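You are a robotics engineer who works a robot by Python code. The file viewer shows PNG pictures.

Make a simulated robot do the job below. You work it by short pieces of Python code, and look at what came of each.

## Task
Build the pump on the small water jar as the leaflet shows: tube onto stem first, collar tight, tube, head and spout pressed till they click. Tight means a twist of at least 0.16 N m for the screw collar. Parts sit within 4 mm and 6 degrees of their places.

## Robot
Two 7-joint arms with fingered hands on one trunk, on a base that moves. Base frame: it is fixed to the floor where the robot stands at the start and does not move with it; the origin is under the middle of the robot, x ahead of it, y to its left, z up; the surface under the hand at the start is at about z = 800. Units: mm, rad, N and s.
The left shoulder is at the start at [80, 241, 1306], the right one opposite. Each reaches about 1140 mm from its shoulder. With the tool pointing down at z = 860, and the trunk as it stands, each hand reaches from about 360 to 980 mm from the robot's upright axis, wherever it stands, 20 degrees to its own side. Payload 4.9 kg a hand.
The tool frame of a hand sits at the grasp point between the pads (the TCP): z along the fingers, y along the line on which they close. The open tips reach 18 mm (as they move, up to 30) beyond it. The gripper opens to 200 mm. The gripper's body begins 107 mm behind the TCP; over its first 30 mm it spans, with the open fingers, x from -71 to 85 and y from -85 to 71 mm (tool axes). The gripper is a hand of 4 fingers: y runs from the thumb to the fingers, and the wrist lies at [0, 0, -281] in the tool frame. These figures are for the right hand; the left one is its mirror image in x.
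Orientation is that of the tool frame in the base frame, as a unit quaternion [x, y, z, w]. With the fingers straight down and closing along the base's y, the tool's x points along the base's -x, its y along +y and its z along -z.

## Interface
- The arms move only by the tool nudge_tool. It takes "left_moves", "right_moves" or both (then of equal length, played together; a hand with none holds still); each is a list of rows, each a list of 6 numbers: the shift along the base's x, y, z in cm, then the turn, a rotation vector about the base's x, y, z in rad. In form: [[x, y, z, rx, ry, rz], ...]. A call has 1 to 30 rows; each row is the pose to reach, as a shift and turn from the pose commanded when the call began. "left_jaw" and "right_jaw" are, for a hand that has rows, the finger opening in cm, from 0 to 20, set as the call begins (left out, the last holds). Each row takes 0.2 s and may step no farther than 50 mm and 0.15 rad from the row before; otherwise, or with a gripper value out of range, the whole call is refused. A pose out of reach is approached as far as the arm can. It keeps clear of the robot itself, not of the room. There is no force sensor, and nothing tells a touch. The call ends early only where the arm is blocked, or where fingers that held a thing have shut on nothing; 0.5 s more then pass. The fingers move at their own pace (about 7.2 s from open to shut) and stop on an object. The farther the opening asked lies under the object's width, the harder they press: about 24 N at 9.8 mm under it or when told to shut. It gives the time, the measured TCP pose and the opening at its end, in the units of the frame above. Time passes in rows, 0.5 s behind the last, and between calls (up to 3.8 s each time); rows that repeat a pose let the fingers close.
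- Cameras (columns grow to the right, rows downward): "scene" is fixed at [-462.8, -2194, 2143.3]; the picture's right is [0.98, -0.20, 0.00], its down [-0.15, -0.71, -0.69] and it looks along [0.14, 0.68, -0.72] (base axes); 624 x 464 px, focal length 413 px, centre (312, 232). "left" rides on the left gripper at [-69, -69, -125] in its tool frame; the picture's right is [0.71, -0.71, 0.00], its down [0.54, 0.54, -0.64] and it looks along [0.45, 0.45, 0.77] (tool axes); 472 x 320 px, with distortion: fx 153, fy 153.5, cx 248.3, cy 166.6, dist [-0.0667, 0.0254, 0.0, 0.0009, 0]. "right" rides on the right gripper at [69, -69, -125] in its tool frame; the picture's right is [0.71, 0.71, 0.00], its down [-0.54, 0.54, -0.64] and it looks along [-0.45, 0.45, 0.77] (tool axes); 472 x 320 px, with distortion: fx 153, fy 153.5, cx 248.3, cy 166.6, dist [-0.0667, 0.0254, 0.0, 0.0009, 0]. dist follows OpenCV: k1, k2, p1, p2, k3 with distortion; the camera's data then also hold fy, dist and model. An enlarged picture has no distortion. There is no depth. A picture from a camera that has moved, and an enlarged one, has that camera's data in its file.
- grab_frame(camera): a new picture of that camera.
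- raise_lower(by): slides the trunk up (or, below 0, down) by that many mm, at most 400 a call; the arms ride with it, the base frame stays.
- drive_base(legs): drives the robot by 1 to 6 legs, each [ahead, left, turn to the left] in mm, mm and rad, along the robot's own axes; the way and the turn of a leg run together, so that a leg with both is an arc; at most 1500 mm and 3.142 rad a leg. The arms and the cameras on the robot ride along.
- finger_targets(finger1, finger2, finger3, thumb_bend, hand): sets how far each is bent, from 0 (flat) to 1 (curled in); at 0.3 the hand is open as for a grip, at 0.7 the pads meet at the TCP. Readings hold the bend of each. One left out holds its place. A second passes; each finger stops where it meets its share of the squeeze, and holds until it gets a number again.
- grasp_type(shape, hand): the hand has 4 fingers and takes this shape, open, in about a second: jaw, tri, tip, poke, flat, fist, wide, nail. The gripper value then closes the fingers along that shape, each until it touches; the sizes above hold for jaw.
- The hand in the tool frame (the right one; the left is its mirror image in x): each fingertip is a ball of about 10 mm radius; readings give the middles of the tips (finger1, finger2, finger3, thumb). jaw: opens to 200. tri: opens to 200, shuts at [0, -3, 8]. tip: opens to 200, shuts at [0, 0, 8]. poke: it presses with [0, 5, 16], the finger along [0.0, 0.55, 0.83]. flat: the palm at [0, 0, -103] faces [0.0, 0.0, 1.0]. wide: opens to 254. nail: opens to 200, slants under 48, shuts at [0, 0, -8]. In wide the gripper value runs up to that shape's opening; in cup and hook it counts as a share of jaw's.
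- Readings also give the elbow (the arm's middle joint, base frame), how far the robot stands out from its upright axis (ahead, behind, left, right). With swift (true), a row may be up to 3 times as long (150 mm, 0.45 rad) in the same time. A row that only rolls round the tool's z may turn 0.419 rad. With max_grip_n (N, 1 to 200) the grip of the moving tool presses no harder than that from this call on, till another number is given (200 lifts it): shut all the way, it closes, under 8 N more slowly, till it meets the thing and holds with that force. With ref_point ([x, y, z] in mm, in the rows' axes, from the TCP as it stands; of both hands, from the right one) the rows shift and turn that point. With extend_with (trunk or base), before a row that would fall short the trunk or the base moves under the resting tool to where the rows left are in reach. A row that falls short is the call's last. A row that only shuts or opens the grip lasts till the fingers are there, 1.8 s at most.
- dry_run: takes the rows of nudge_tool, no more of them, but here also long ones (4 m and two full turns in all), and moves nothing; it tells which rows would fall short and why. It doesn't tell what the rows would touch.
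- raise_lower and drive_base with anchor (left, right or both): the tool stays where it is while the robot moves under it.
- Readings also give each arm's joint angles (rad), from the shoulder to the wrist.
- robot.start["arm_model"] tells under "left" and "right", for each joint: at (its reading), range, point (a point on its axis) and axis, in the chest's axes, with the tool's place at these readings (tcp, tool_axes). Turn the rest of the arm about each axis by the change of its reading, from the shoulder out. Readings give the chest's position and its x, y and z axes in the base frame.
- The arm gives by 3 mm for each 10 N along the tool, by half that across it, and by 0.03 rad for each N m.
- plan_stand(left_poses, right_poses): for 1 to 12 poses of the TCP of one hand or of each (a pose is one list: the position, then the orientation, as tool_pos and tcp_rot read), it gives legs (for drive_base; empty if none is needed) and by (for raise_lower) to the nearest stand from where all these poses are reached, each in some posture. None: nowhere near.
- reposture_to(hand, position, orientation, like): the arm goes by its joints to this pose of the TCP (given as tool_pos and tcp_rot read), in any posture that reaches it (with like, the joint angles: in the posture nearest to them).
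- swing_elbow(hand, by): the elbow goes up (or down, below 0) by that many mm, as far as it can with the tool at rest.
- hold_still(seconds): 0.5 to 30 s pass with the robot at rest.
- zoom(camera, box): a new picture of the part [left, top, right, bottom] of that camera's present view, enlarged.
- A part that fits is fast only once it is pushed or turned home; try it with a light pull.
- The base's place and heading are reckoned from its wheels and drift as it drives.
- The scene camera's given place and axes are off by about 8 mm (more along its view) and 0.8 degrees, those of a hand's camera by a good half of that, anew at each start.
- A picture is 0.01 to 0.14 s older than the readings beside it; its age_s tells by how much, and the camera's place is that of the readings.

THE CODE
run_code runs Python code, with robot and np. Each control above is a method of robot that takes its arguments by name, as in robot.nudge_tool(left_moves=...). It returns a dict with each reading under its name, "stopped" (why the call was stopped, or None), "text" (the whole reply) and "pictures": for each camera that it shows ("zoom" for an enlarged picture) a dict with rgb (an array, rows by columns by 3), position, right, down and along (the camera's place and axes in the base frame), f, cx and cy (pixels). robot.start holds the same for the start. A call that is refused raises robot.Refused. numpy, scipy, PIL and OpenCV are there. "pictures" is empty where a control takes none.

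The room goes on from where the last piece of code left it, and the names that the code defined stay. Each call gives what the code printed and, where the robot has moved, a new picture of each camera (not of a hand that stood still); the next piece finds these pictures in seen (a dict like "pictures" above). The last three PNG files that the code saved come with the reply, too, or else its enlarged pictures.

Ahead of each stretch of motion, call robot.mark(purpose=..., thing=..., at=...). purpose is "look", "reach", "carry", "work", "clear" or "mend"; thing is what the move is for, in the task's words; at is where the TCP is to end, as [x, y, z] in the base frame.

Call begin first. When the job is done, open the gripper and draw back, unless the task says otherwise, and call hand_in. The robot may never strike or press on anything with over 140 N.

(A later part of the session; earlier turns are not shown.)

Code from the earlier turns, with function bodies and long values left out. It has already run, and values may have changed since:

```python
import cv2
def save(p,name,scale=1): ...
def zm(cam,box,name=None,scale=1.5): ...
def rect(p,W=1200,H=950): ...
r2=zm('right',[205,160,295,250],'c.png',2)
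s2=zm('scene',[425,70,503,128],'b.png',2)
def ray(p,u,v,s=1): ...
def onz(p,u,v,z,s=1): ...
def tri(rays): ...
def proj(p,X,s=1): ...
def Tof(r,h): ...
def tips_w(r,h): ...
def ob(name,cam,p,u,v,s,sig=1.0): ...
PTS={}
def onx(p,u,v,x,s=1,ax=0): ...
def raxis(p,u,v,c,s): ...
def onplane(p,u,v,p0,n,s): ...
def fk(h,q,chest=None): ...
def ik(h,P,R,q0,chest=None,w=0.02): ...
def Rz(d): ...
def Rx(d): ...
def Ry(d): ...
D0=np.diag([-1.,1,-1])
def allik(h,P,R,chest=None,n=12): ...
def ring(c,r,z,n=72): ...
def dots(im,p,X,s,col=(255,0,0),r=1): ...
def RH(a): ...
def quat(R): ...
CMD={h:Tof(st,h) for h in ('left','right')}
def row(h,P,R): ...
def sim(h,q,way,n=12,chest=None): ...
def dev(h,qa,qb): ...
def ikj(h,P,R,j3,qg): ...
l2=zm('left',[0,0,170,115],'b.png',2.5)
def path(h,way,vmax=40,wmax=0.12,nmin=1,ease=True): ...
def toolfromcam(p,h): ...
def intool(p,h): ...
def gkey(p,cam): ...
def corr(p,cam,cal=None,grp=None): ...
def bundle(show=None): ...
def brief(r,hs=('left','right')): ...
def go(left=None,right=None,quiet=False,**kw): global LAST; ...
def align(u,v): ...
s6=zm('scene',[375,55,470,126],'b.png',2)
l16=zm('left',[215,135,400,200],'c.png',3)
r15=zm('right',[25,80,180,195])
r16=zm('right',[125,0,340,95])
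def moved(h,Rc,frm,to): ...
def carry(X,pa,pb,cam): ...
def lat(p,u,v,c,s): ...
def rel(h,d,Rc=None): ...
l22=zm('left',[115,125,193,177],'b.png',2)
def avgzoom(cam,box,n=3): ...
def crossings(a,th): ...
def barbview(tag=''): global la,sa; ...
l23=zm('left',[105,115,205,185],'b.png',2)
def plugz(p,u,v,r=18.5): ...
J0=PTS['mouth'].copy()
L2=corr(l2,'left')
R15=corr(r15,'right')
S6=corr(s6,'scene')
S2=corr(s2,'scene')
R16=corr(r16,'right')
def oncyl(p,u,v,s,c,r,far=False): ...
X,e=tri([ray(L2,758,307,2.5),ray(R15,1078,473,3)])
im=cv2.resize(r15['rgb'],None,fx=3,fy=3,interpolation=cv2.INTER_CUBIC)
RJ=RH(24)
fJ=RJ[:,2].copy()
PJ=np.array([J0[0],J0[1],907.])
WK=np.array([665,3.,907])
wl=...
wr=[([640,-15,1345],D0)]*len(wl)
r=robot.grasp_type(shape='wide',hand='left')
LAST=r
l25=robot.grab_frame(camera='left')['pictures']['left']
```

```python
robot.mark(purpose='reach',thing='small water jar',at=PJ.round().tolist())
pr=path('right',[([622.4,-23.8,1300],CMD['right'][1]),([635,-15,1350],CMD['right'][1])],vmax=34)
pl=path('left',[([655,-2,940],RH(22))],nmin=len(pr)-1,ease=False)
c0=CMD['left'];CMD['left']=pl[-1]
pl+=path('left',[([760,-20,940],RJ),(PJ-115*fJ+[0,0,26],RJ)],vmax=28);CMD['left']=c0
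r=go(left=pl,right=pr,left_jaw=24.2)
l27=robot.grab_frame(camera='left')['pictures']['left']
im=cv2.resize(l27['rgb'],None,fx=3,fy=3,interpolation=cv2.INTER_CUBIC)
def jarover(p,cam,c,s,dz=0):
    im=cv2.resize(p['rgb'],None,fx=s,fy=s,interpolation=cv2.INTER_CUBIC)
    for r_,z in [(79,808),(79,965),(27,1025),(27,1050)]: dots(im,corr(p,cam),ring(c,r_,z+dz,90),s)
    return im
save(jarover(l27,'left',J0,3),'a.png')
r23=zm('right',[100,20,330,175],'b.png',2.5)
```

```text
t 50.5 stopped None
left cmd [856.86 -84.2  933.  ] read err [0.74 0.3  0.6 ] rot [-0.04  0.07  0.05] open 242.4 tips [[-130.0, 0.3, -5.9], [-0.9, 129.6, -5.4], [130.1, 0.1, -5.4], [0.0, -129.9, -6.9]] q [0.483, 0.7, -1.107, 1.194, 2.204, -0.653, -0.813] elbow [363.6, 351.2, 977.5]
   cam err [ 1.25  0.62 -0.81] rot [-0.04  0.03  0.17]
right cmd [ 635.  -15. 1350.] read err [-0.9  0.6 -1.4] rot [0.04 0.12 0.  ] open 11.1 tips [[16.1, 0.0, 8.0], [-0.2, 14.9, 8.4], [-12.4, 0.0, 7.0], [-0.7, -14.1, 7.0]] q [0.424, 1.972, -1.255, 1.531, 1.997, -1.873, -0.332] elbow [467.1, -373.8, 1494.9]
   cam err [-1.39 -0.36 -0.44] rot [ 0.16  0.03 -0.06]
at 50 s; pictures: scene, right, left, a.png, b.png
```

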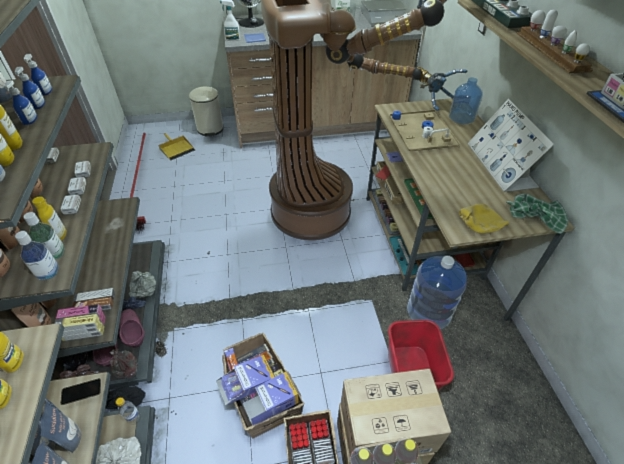

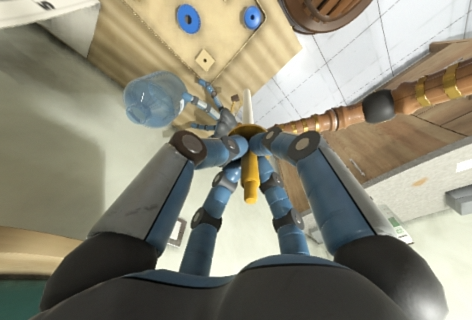

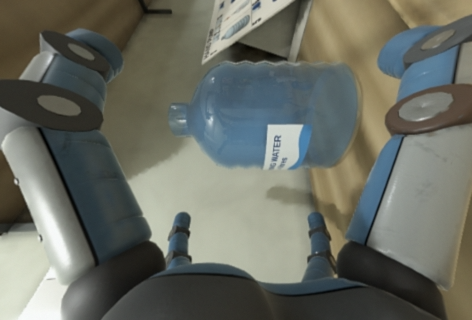

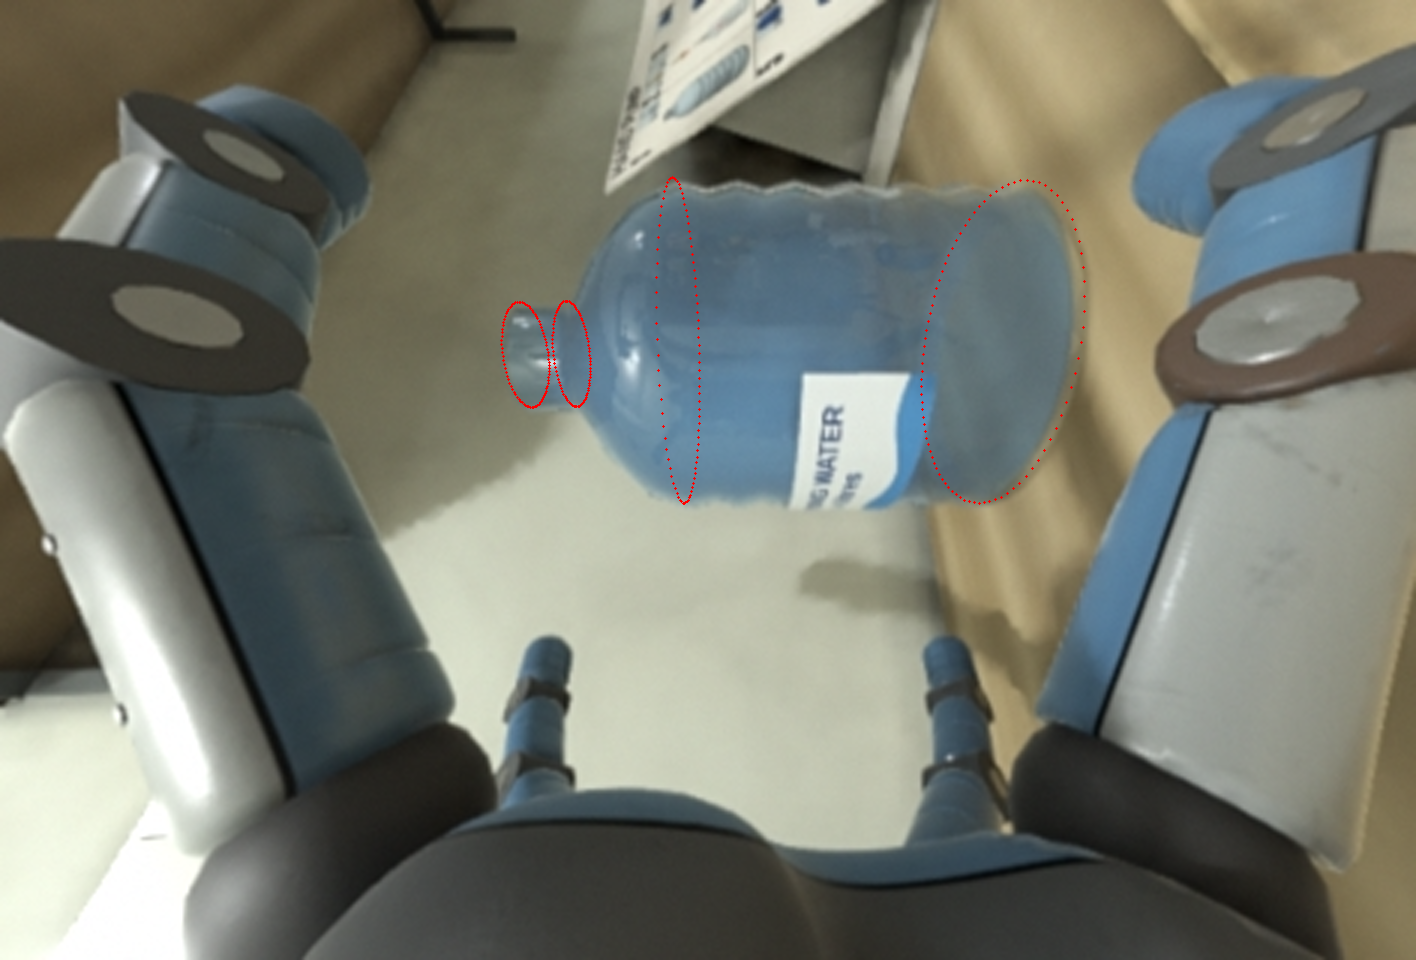

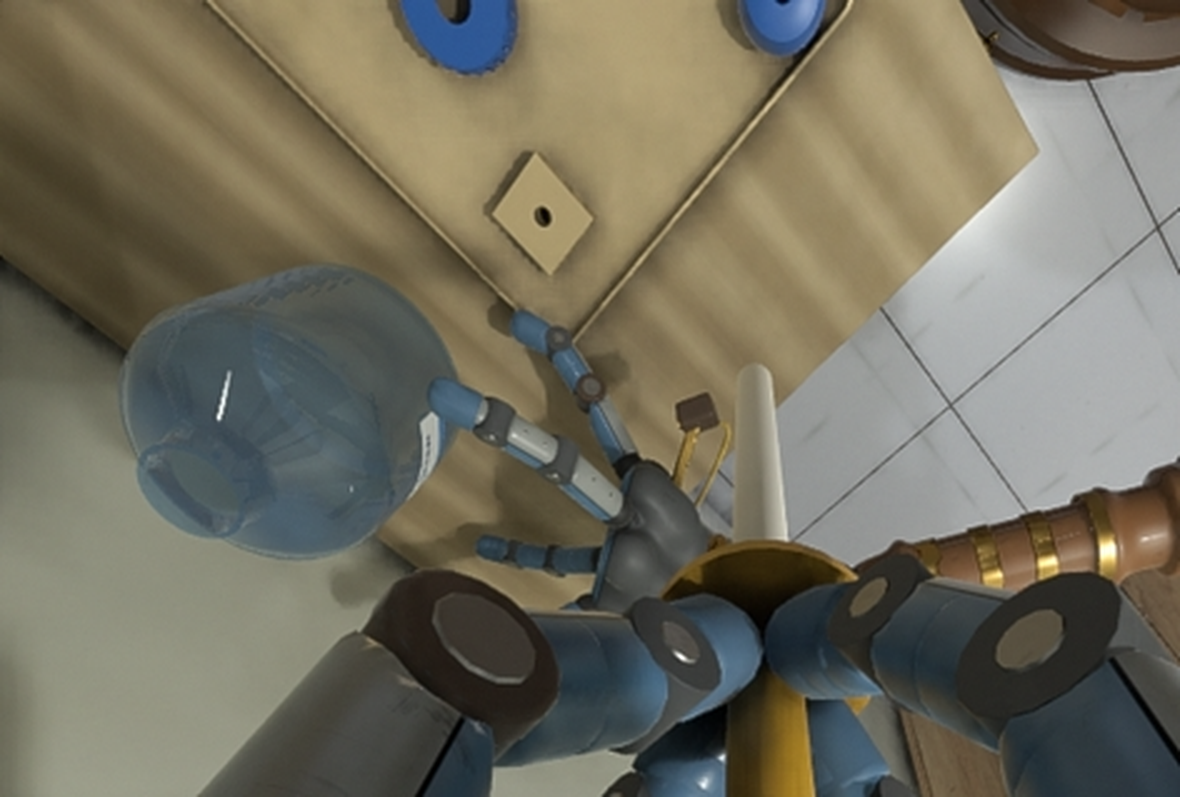

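```python
J0=np.array([904.4,-188,1050.]);PJ=np.array([J0[0],J0[1],907.5])+2*fJ
robot.mark(purpose='reach',thing='small water jar',at=PJ.round().tolist())
r=go(left=path('left',[(PJ-65*fJ+[0,0,17],RJ),(PJ-20*fJ,RJ),(PJ,RJ)],vmax=18))
l28=robot.grab_frame(camera='left')['pictures']['left'];save(jarover(l28,'left',J0,3),'a.png')
r24=zm('right',[110,50,230,150],'b.png',2.5)
s14=zm('scene',[425,70,503,128],'c.png',2)
print(LAST['chest axes'],LAST['chest position'])
```

```text
t 53.2 stopped None
left cmd [ 905.21 -189.83  907.5 ] read err [ 0.89  0.43 -0.8 ] rot [0.07 0.02 0.28] open 242.3 tips [[-130.0, 0.3, -5.9], [-0.9, 129.6, -5.4], [130.1, 0.1, -5.4], [0.0, -129.9, -6.9]] q [0.08, 0.801, -0.864, 0.782, 2.37, -0.674, -1.058] elbow [422.2, 238.3, 1014.8]
   cam err [-0.55  0.96 -0.14] rot [0.08 0.1  0.14]
[[1.0, 0.0, -0.0055], [0.0, 1.0, 0.0004], [0.0055, -0.0004, 1.0]] [7.1, -0.6, 1306.5]
at 53 s; pictures: scene, left, a.png, b.png, c.png
```

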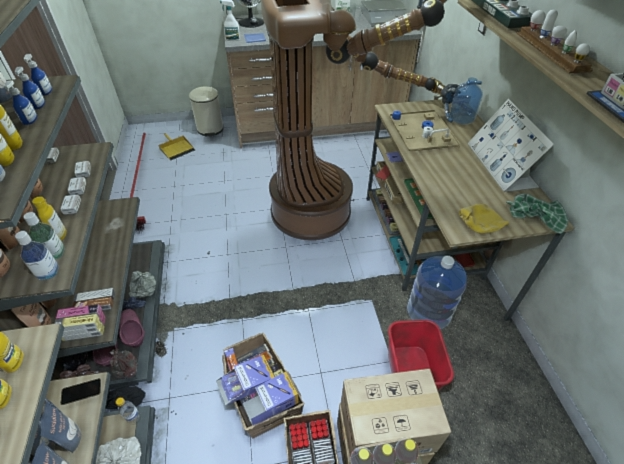

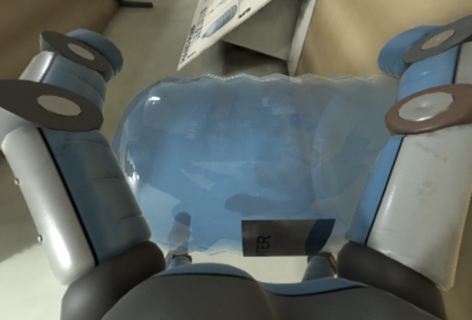

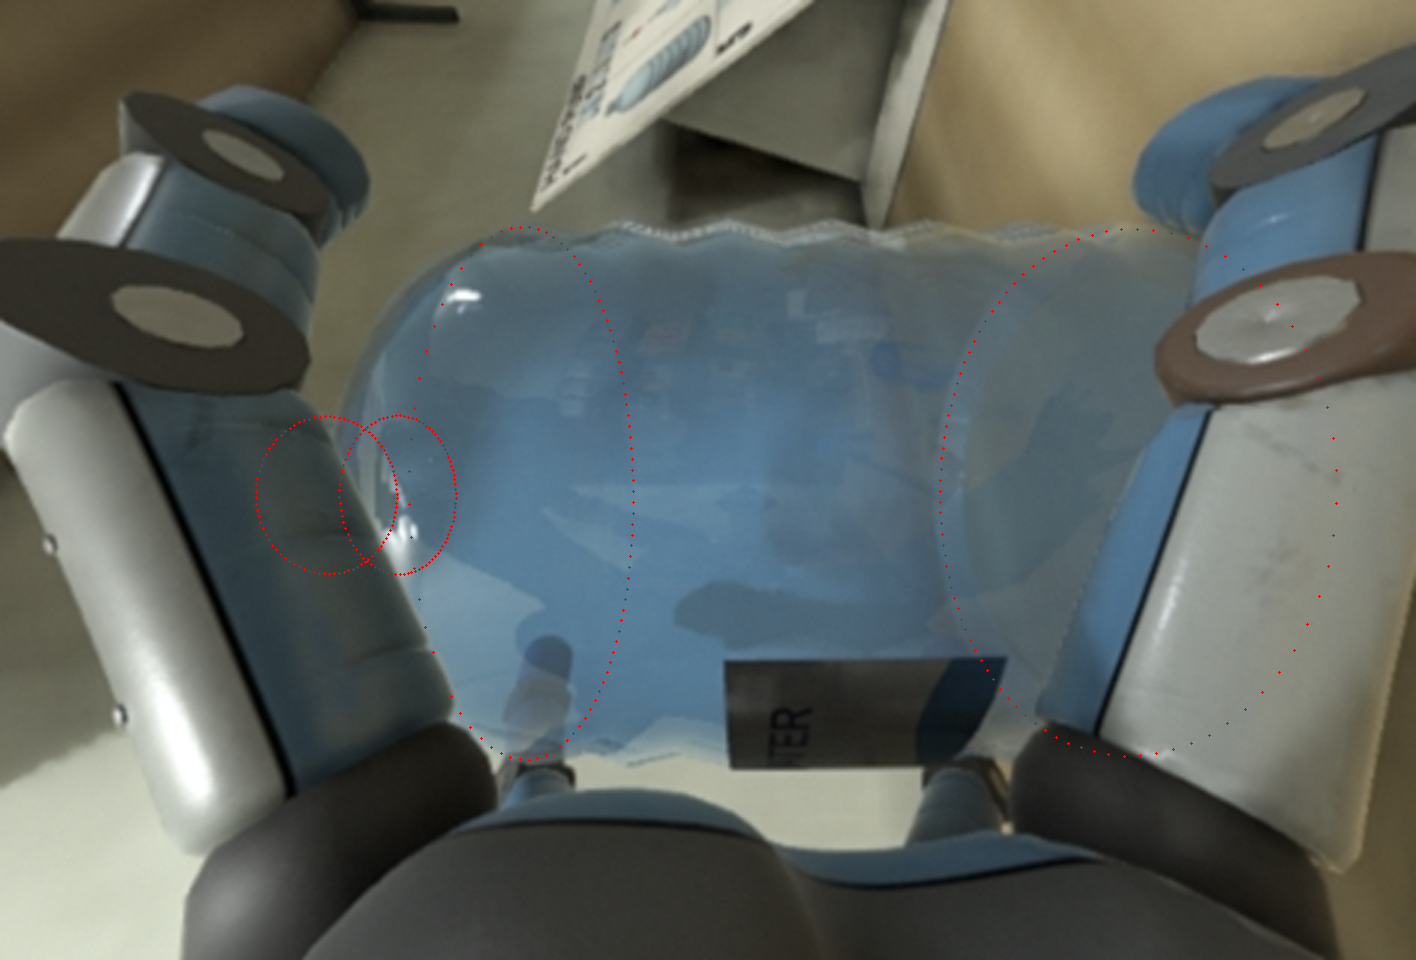

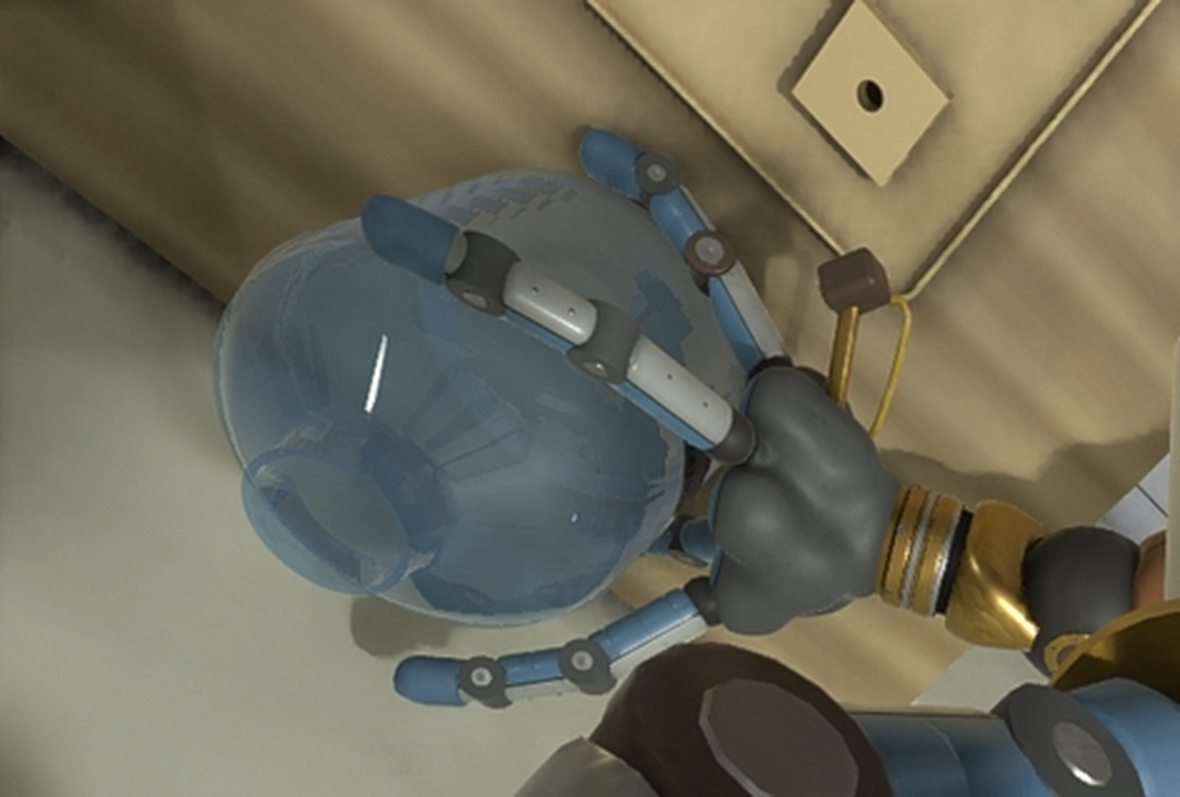

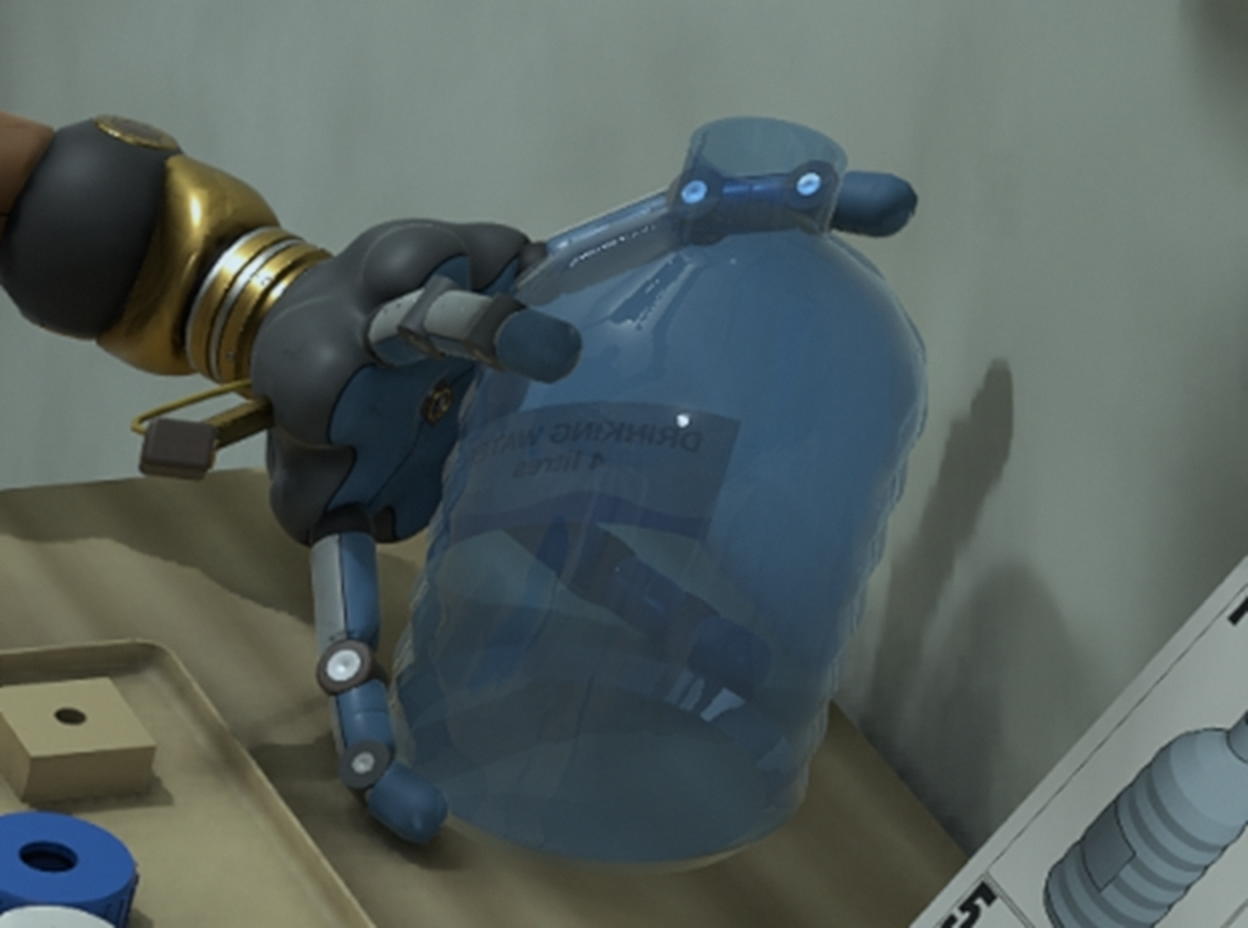

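```python
r=go(left=[rel('left',[0,0,-1])]+[rel('left',[0,0,-2])]*5,left_jaw=17)
l29=robot.grab_frame(camera='left')['pictures']['left'];save(jarover(l29,'left',J0,3),'a.png')
r25=zm('right',[110,50,230,150],'b.png',2.5)
s15=zm('scene',[425,70,503,128],'c.png',2)
print(LAST['chest axes'],LAST['chest position'],LAST['left_bend'])
```

```text
t 54.9 stopped None
left cmd [ 905.21 -189.83  905.5 ] read err [0.19 1.03 1.7 ] rot [0.33 0.23 0.14] open 211.1 tips [[-108.9, -1.1, 6.8], [2.7, 107.6, 7.6], [116.1, 2.7, 1.9], [-0.3, -122.5, -0.3]] q [0.087, 0.803, -0.873, 0.787, 2.361, -0.67, -1.044] elbow [423.3, 237.5, 1013.0]
   cam err [0.63 1.92 1.94] rot [0.45 0.23 0.12]
[[1.0, 0.0001, -0.0046], [-0.0001, 1.0, 0.0001], [0.0046, -0.0001, 1.0]] [7.3, -1.1, 1306.3] [0.3, 0.31, 0.25, 0.17]
at 55 s; pictures: scene, left, a.png, b.png, c.png
```

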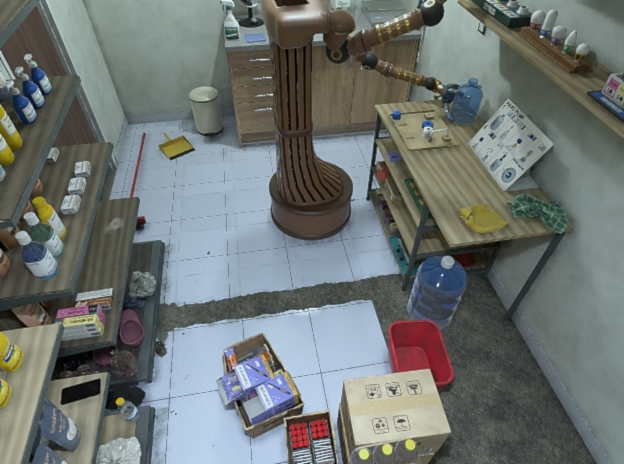

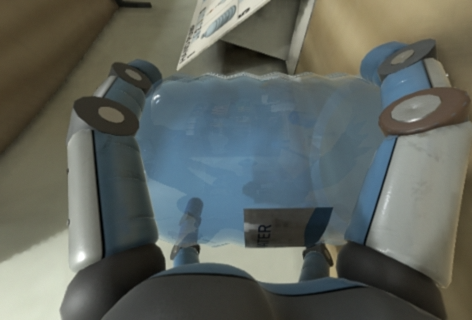

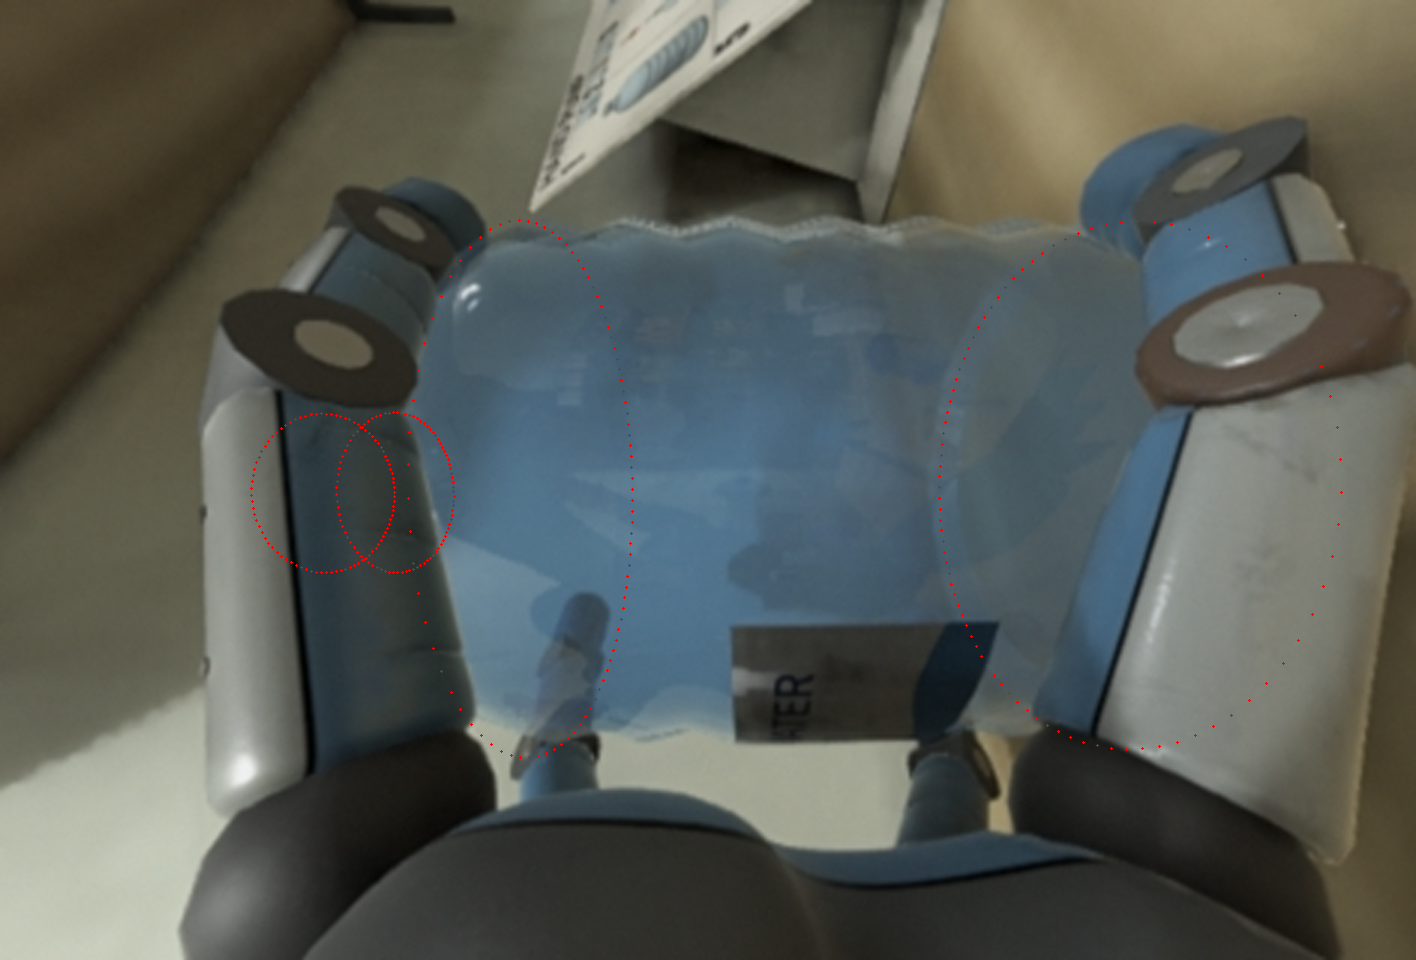

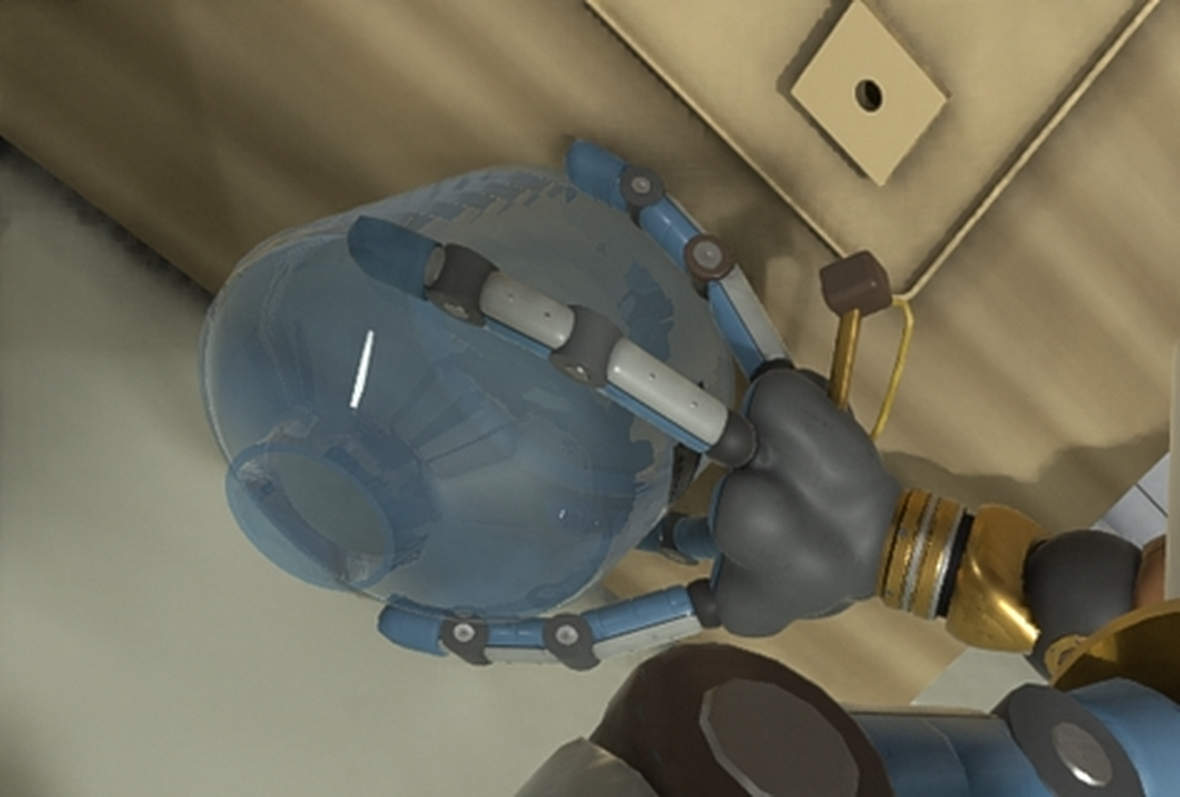

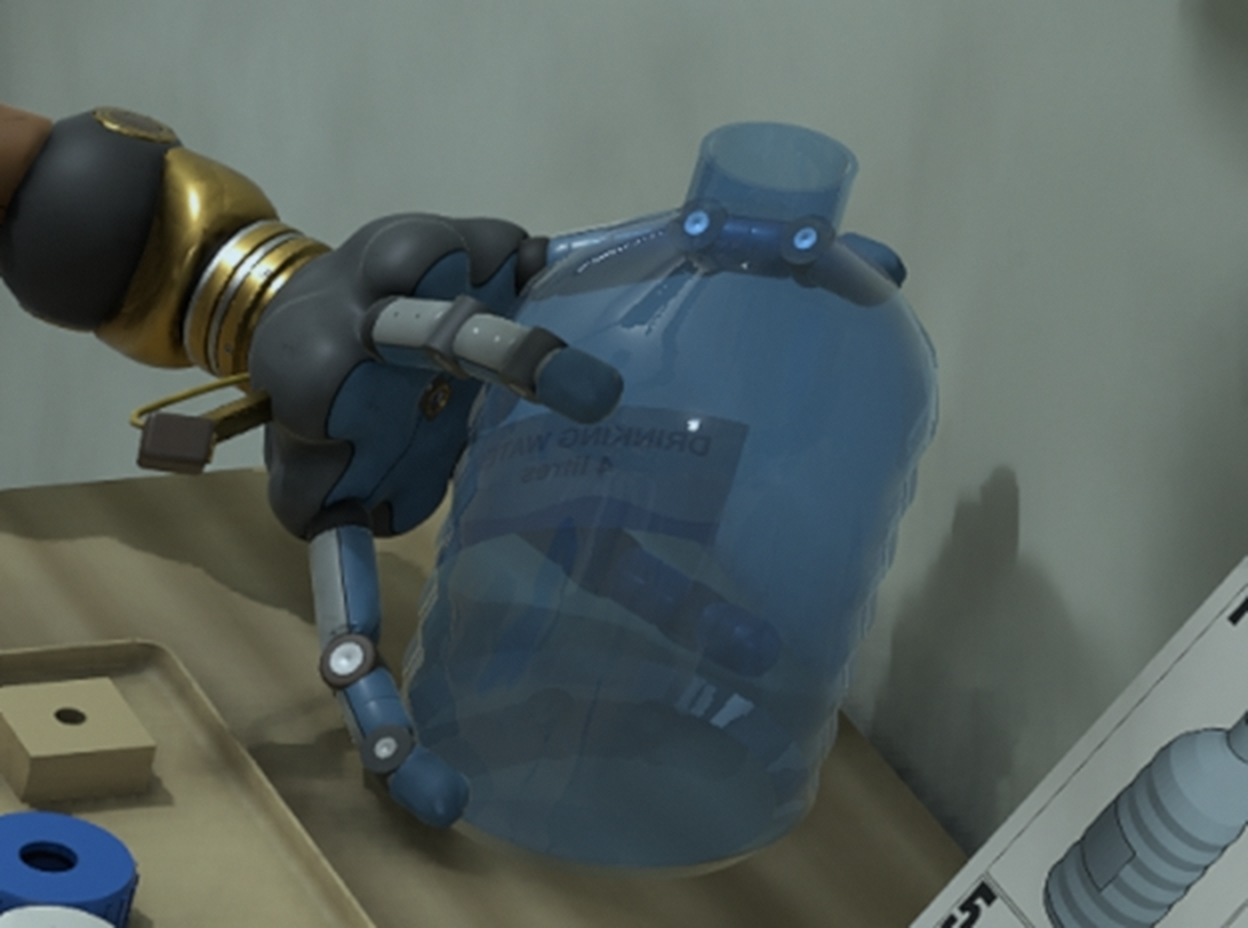

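```python
J1,e=tri([ray(corr(s15,'scene'),778,158,2),ray(corr(r25,'right'),311,515,2.5)]);print(J1,e)
robot.mark(purpose='carry',thing='small water jar',at=[663,6,907])
r=go(left=[rel('left',[0,0,d]) for d in (2,5,8,11,13)])
l30=robot.grab_frame(camera='left')['pictures']['left'];save(jarover(l30,'left',J1,3),'a.png')
r26=zm('right',[110,50,230,150],'b.png',2.5)
s16=zm('scene',[425,70,503,128],'c.png',2)
print(LAST['chest axes'],LAST['chest position'],LAST['left_bend'])
```

```text
[ 905.54 -192.06 1048.61] [1.2, 1.2]
t 56.3 stopped None
left cmd [ 905.21 -189.83  918.5 ] read err [ 0.79 -1.17  0.3 ] rot [0.21 0.05 0.22] open 207.4 tips [[-107.7, -2.0, 8.1], [2.9, 105.8, 9.6], [118.2, 1.0, 2.4], [-0.3, -122.5, -0.3]] q [0.101, 0.801, -0.881, 0.827, 2.344, -0.651, -1.014] elbow [423.2, 243.9, 1013.4]
   cam err [ 0.27 -0.52  2.04] rot [0.15 0.11 0.23]
[[1.0, 0.0, -0.0058], [0.0, 1.0, 0.0005], [0.0058, -0.0005, 1.0]] [7.7, 0.1, 1305.9] [0.31, 0.32, 0.25, 0.16]
at 56 s; pictures: scene, left, a.png, b.png, c.png
```

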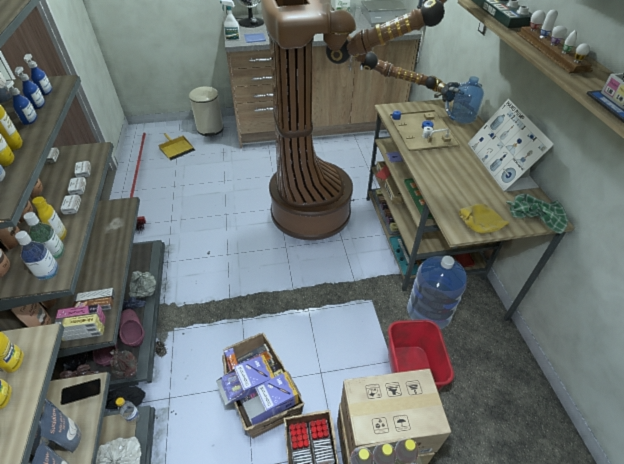

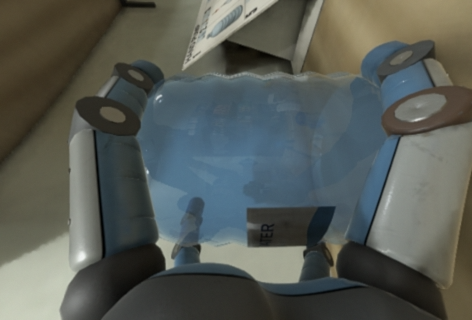

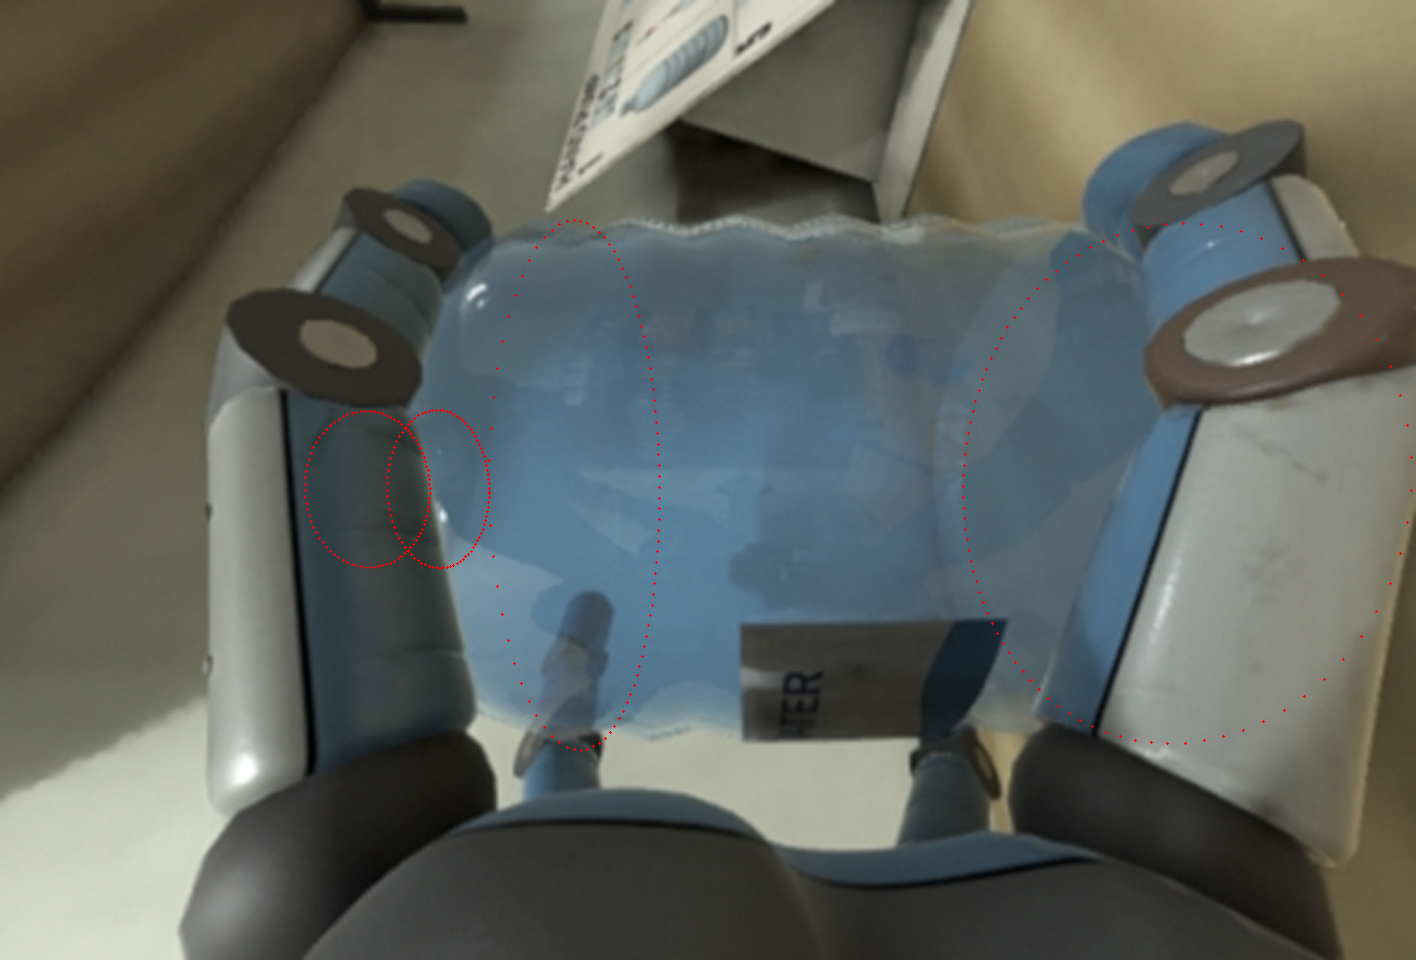

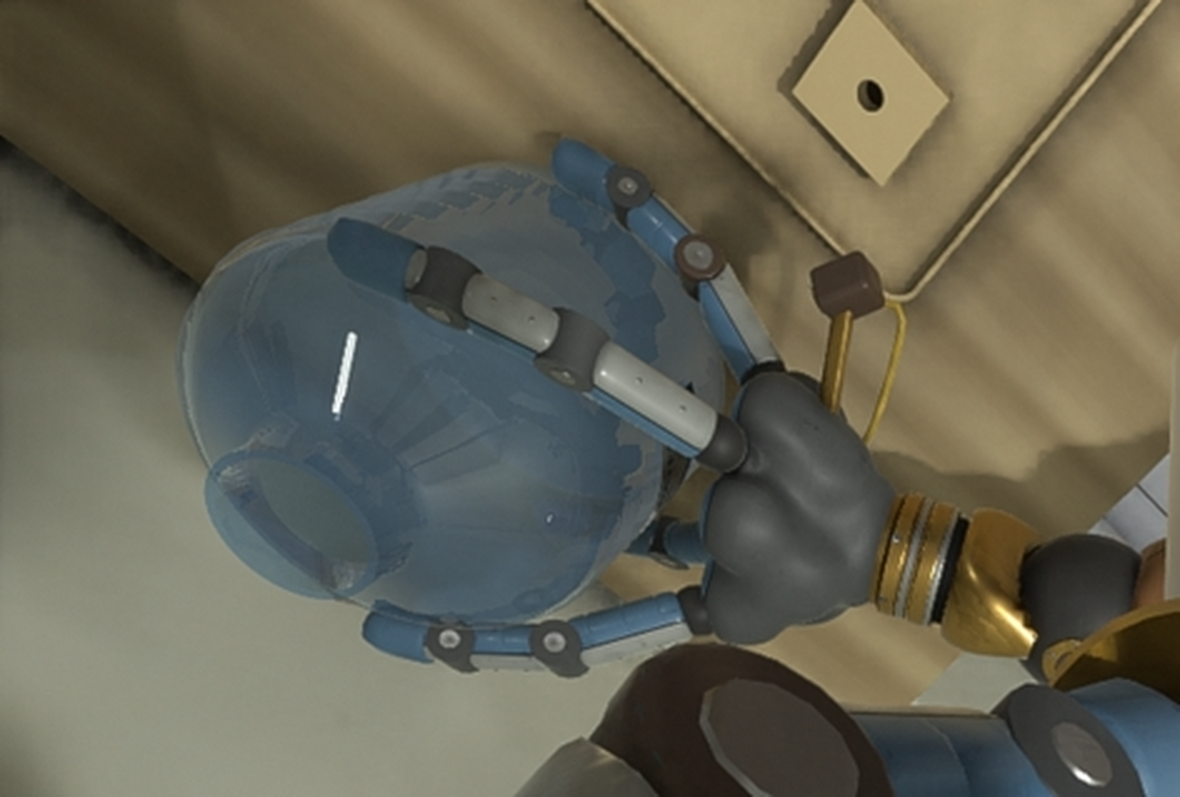

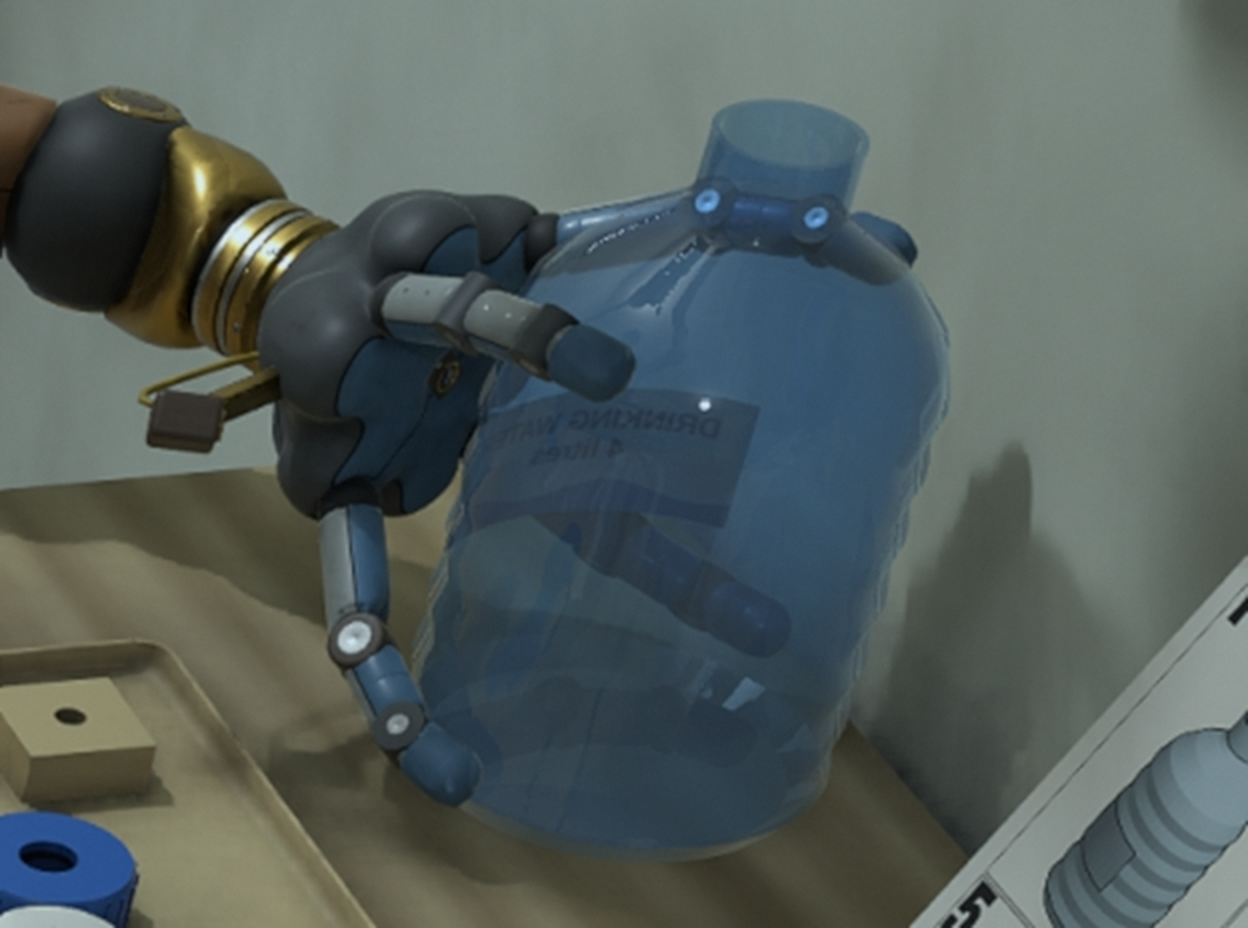

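```python
off=np.array([-1.3,4.2,0])
wl=[(np.array(p,float)+off,RJ) for p in ([882,-100,920],[848,-28,920],[778,10,920],[690,7,917],[665,4.5,913],[665,4.5,907])]
robot.mark(purpose='carry',thing='small water jar',at=wl[-1][0].round().tolist())
pl=path('left',wl[:-1],vmax=20); pl+=[(wl[-1][0]+[0,0,d],RJ) for d in (3.5,1.5,0)]
pr=path('right',[([667,3,1345],CMD['right'][1])],nmin=len(pl))
r=go(left=pl,right=pr)
r27=zm('right',[195,60,305,140],'a.png',3)
s17=zm('scene',[375,35,480,114],'b.png',2)
s18=zm('scene',[385,10,463,68],'c.png',2)
```

```text
t 61.5 stopped None
left cmd [663.7   8.7 907. ] read err [0.3 0.3 7. ] rot [0.9  0.72 0.05] open 198.8 tips [[-105.9, -0.5, 9.3], [-0.8, 104.4, 10.0], [114.7, 5.2, 2.7], [0.2, -118.9, 0.9]] q [1.363, 0.417, -1.67, 1.784, 1.803, -0.784, -0.541] elbow [156.7, 405.1, 894.9]
   cam err [-0.77  1.04  7.54] rot [0.99 0.68 0.05]
right cmd [ 667.    3. 1345.] read err [-1.3  1.3  0. ] rot [0.04 0.12 0.  ] open 11.2 tips [[16.1, 0.0, 8.0], [-0.2, 14.9, 8.4], [-12.4, 0.0, 7.0], [-0.2, -14.9, 7.9]] q [0.344, 1.962, -1.297, 1.401, 1.95, -1.883, -0.394] elbow [479.7, -341.7, 1485.9]
   cam err [-2.41  0.8   0.86] rot [0.03 0.08 0.04]
at 62 s; pictures: scene, right, left, a.png, b.png, c.png
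```

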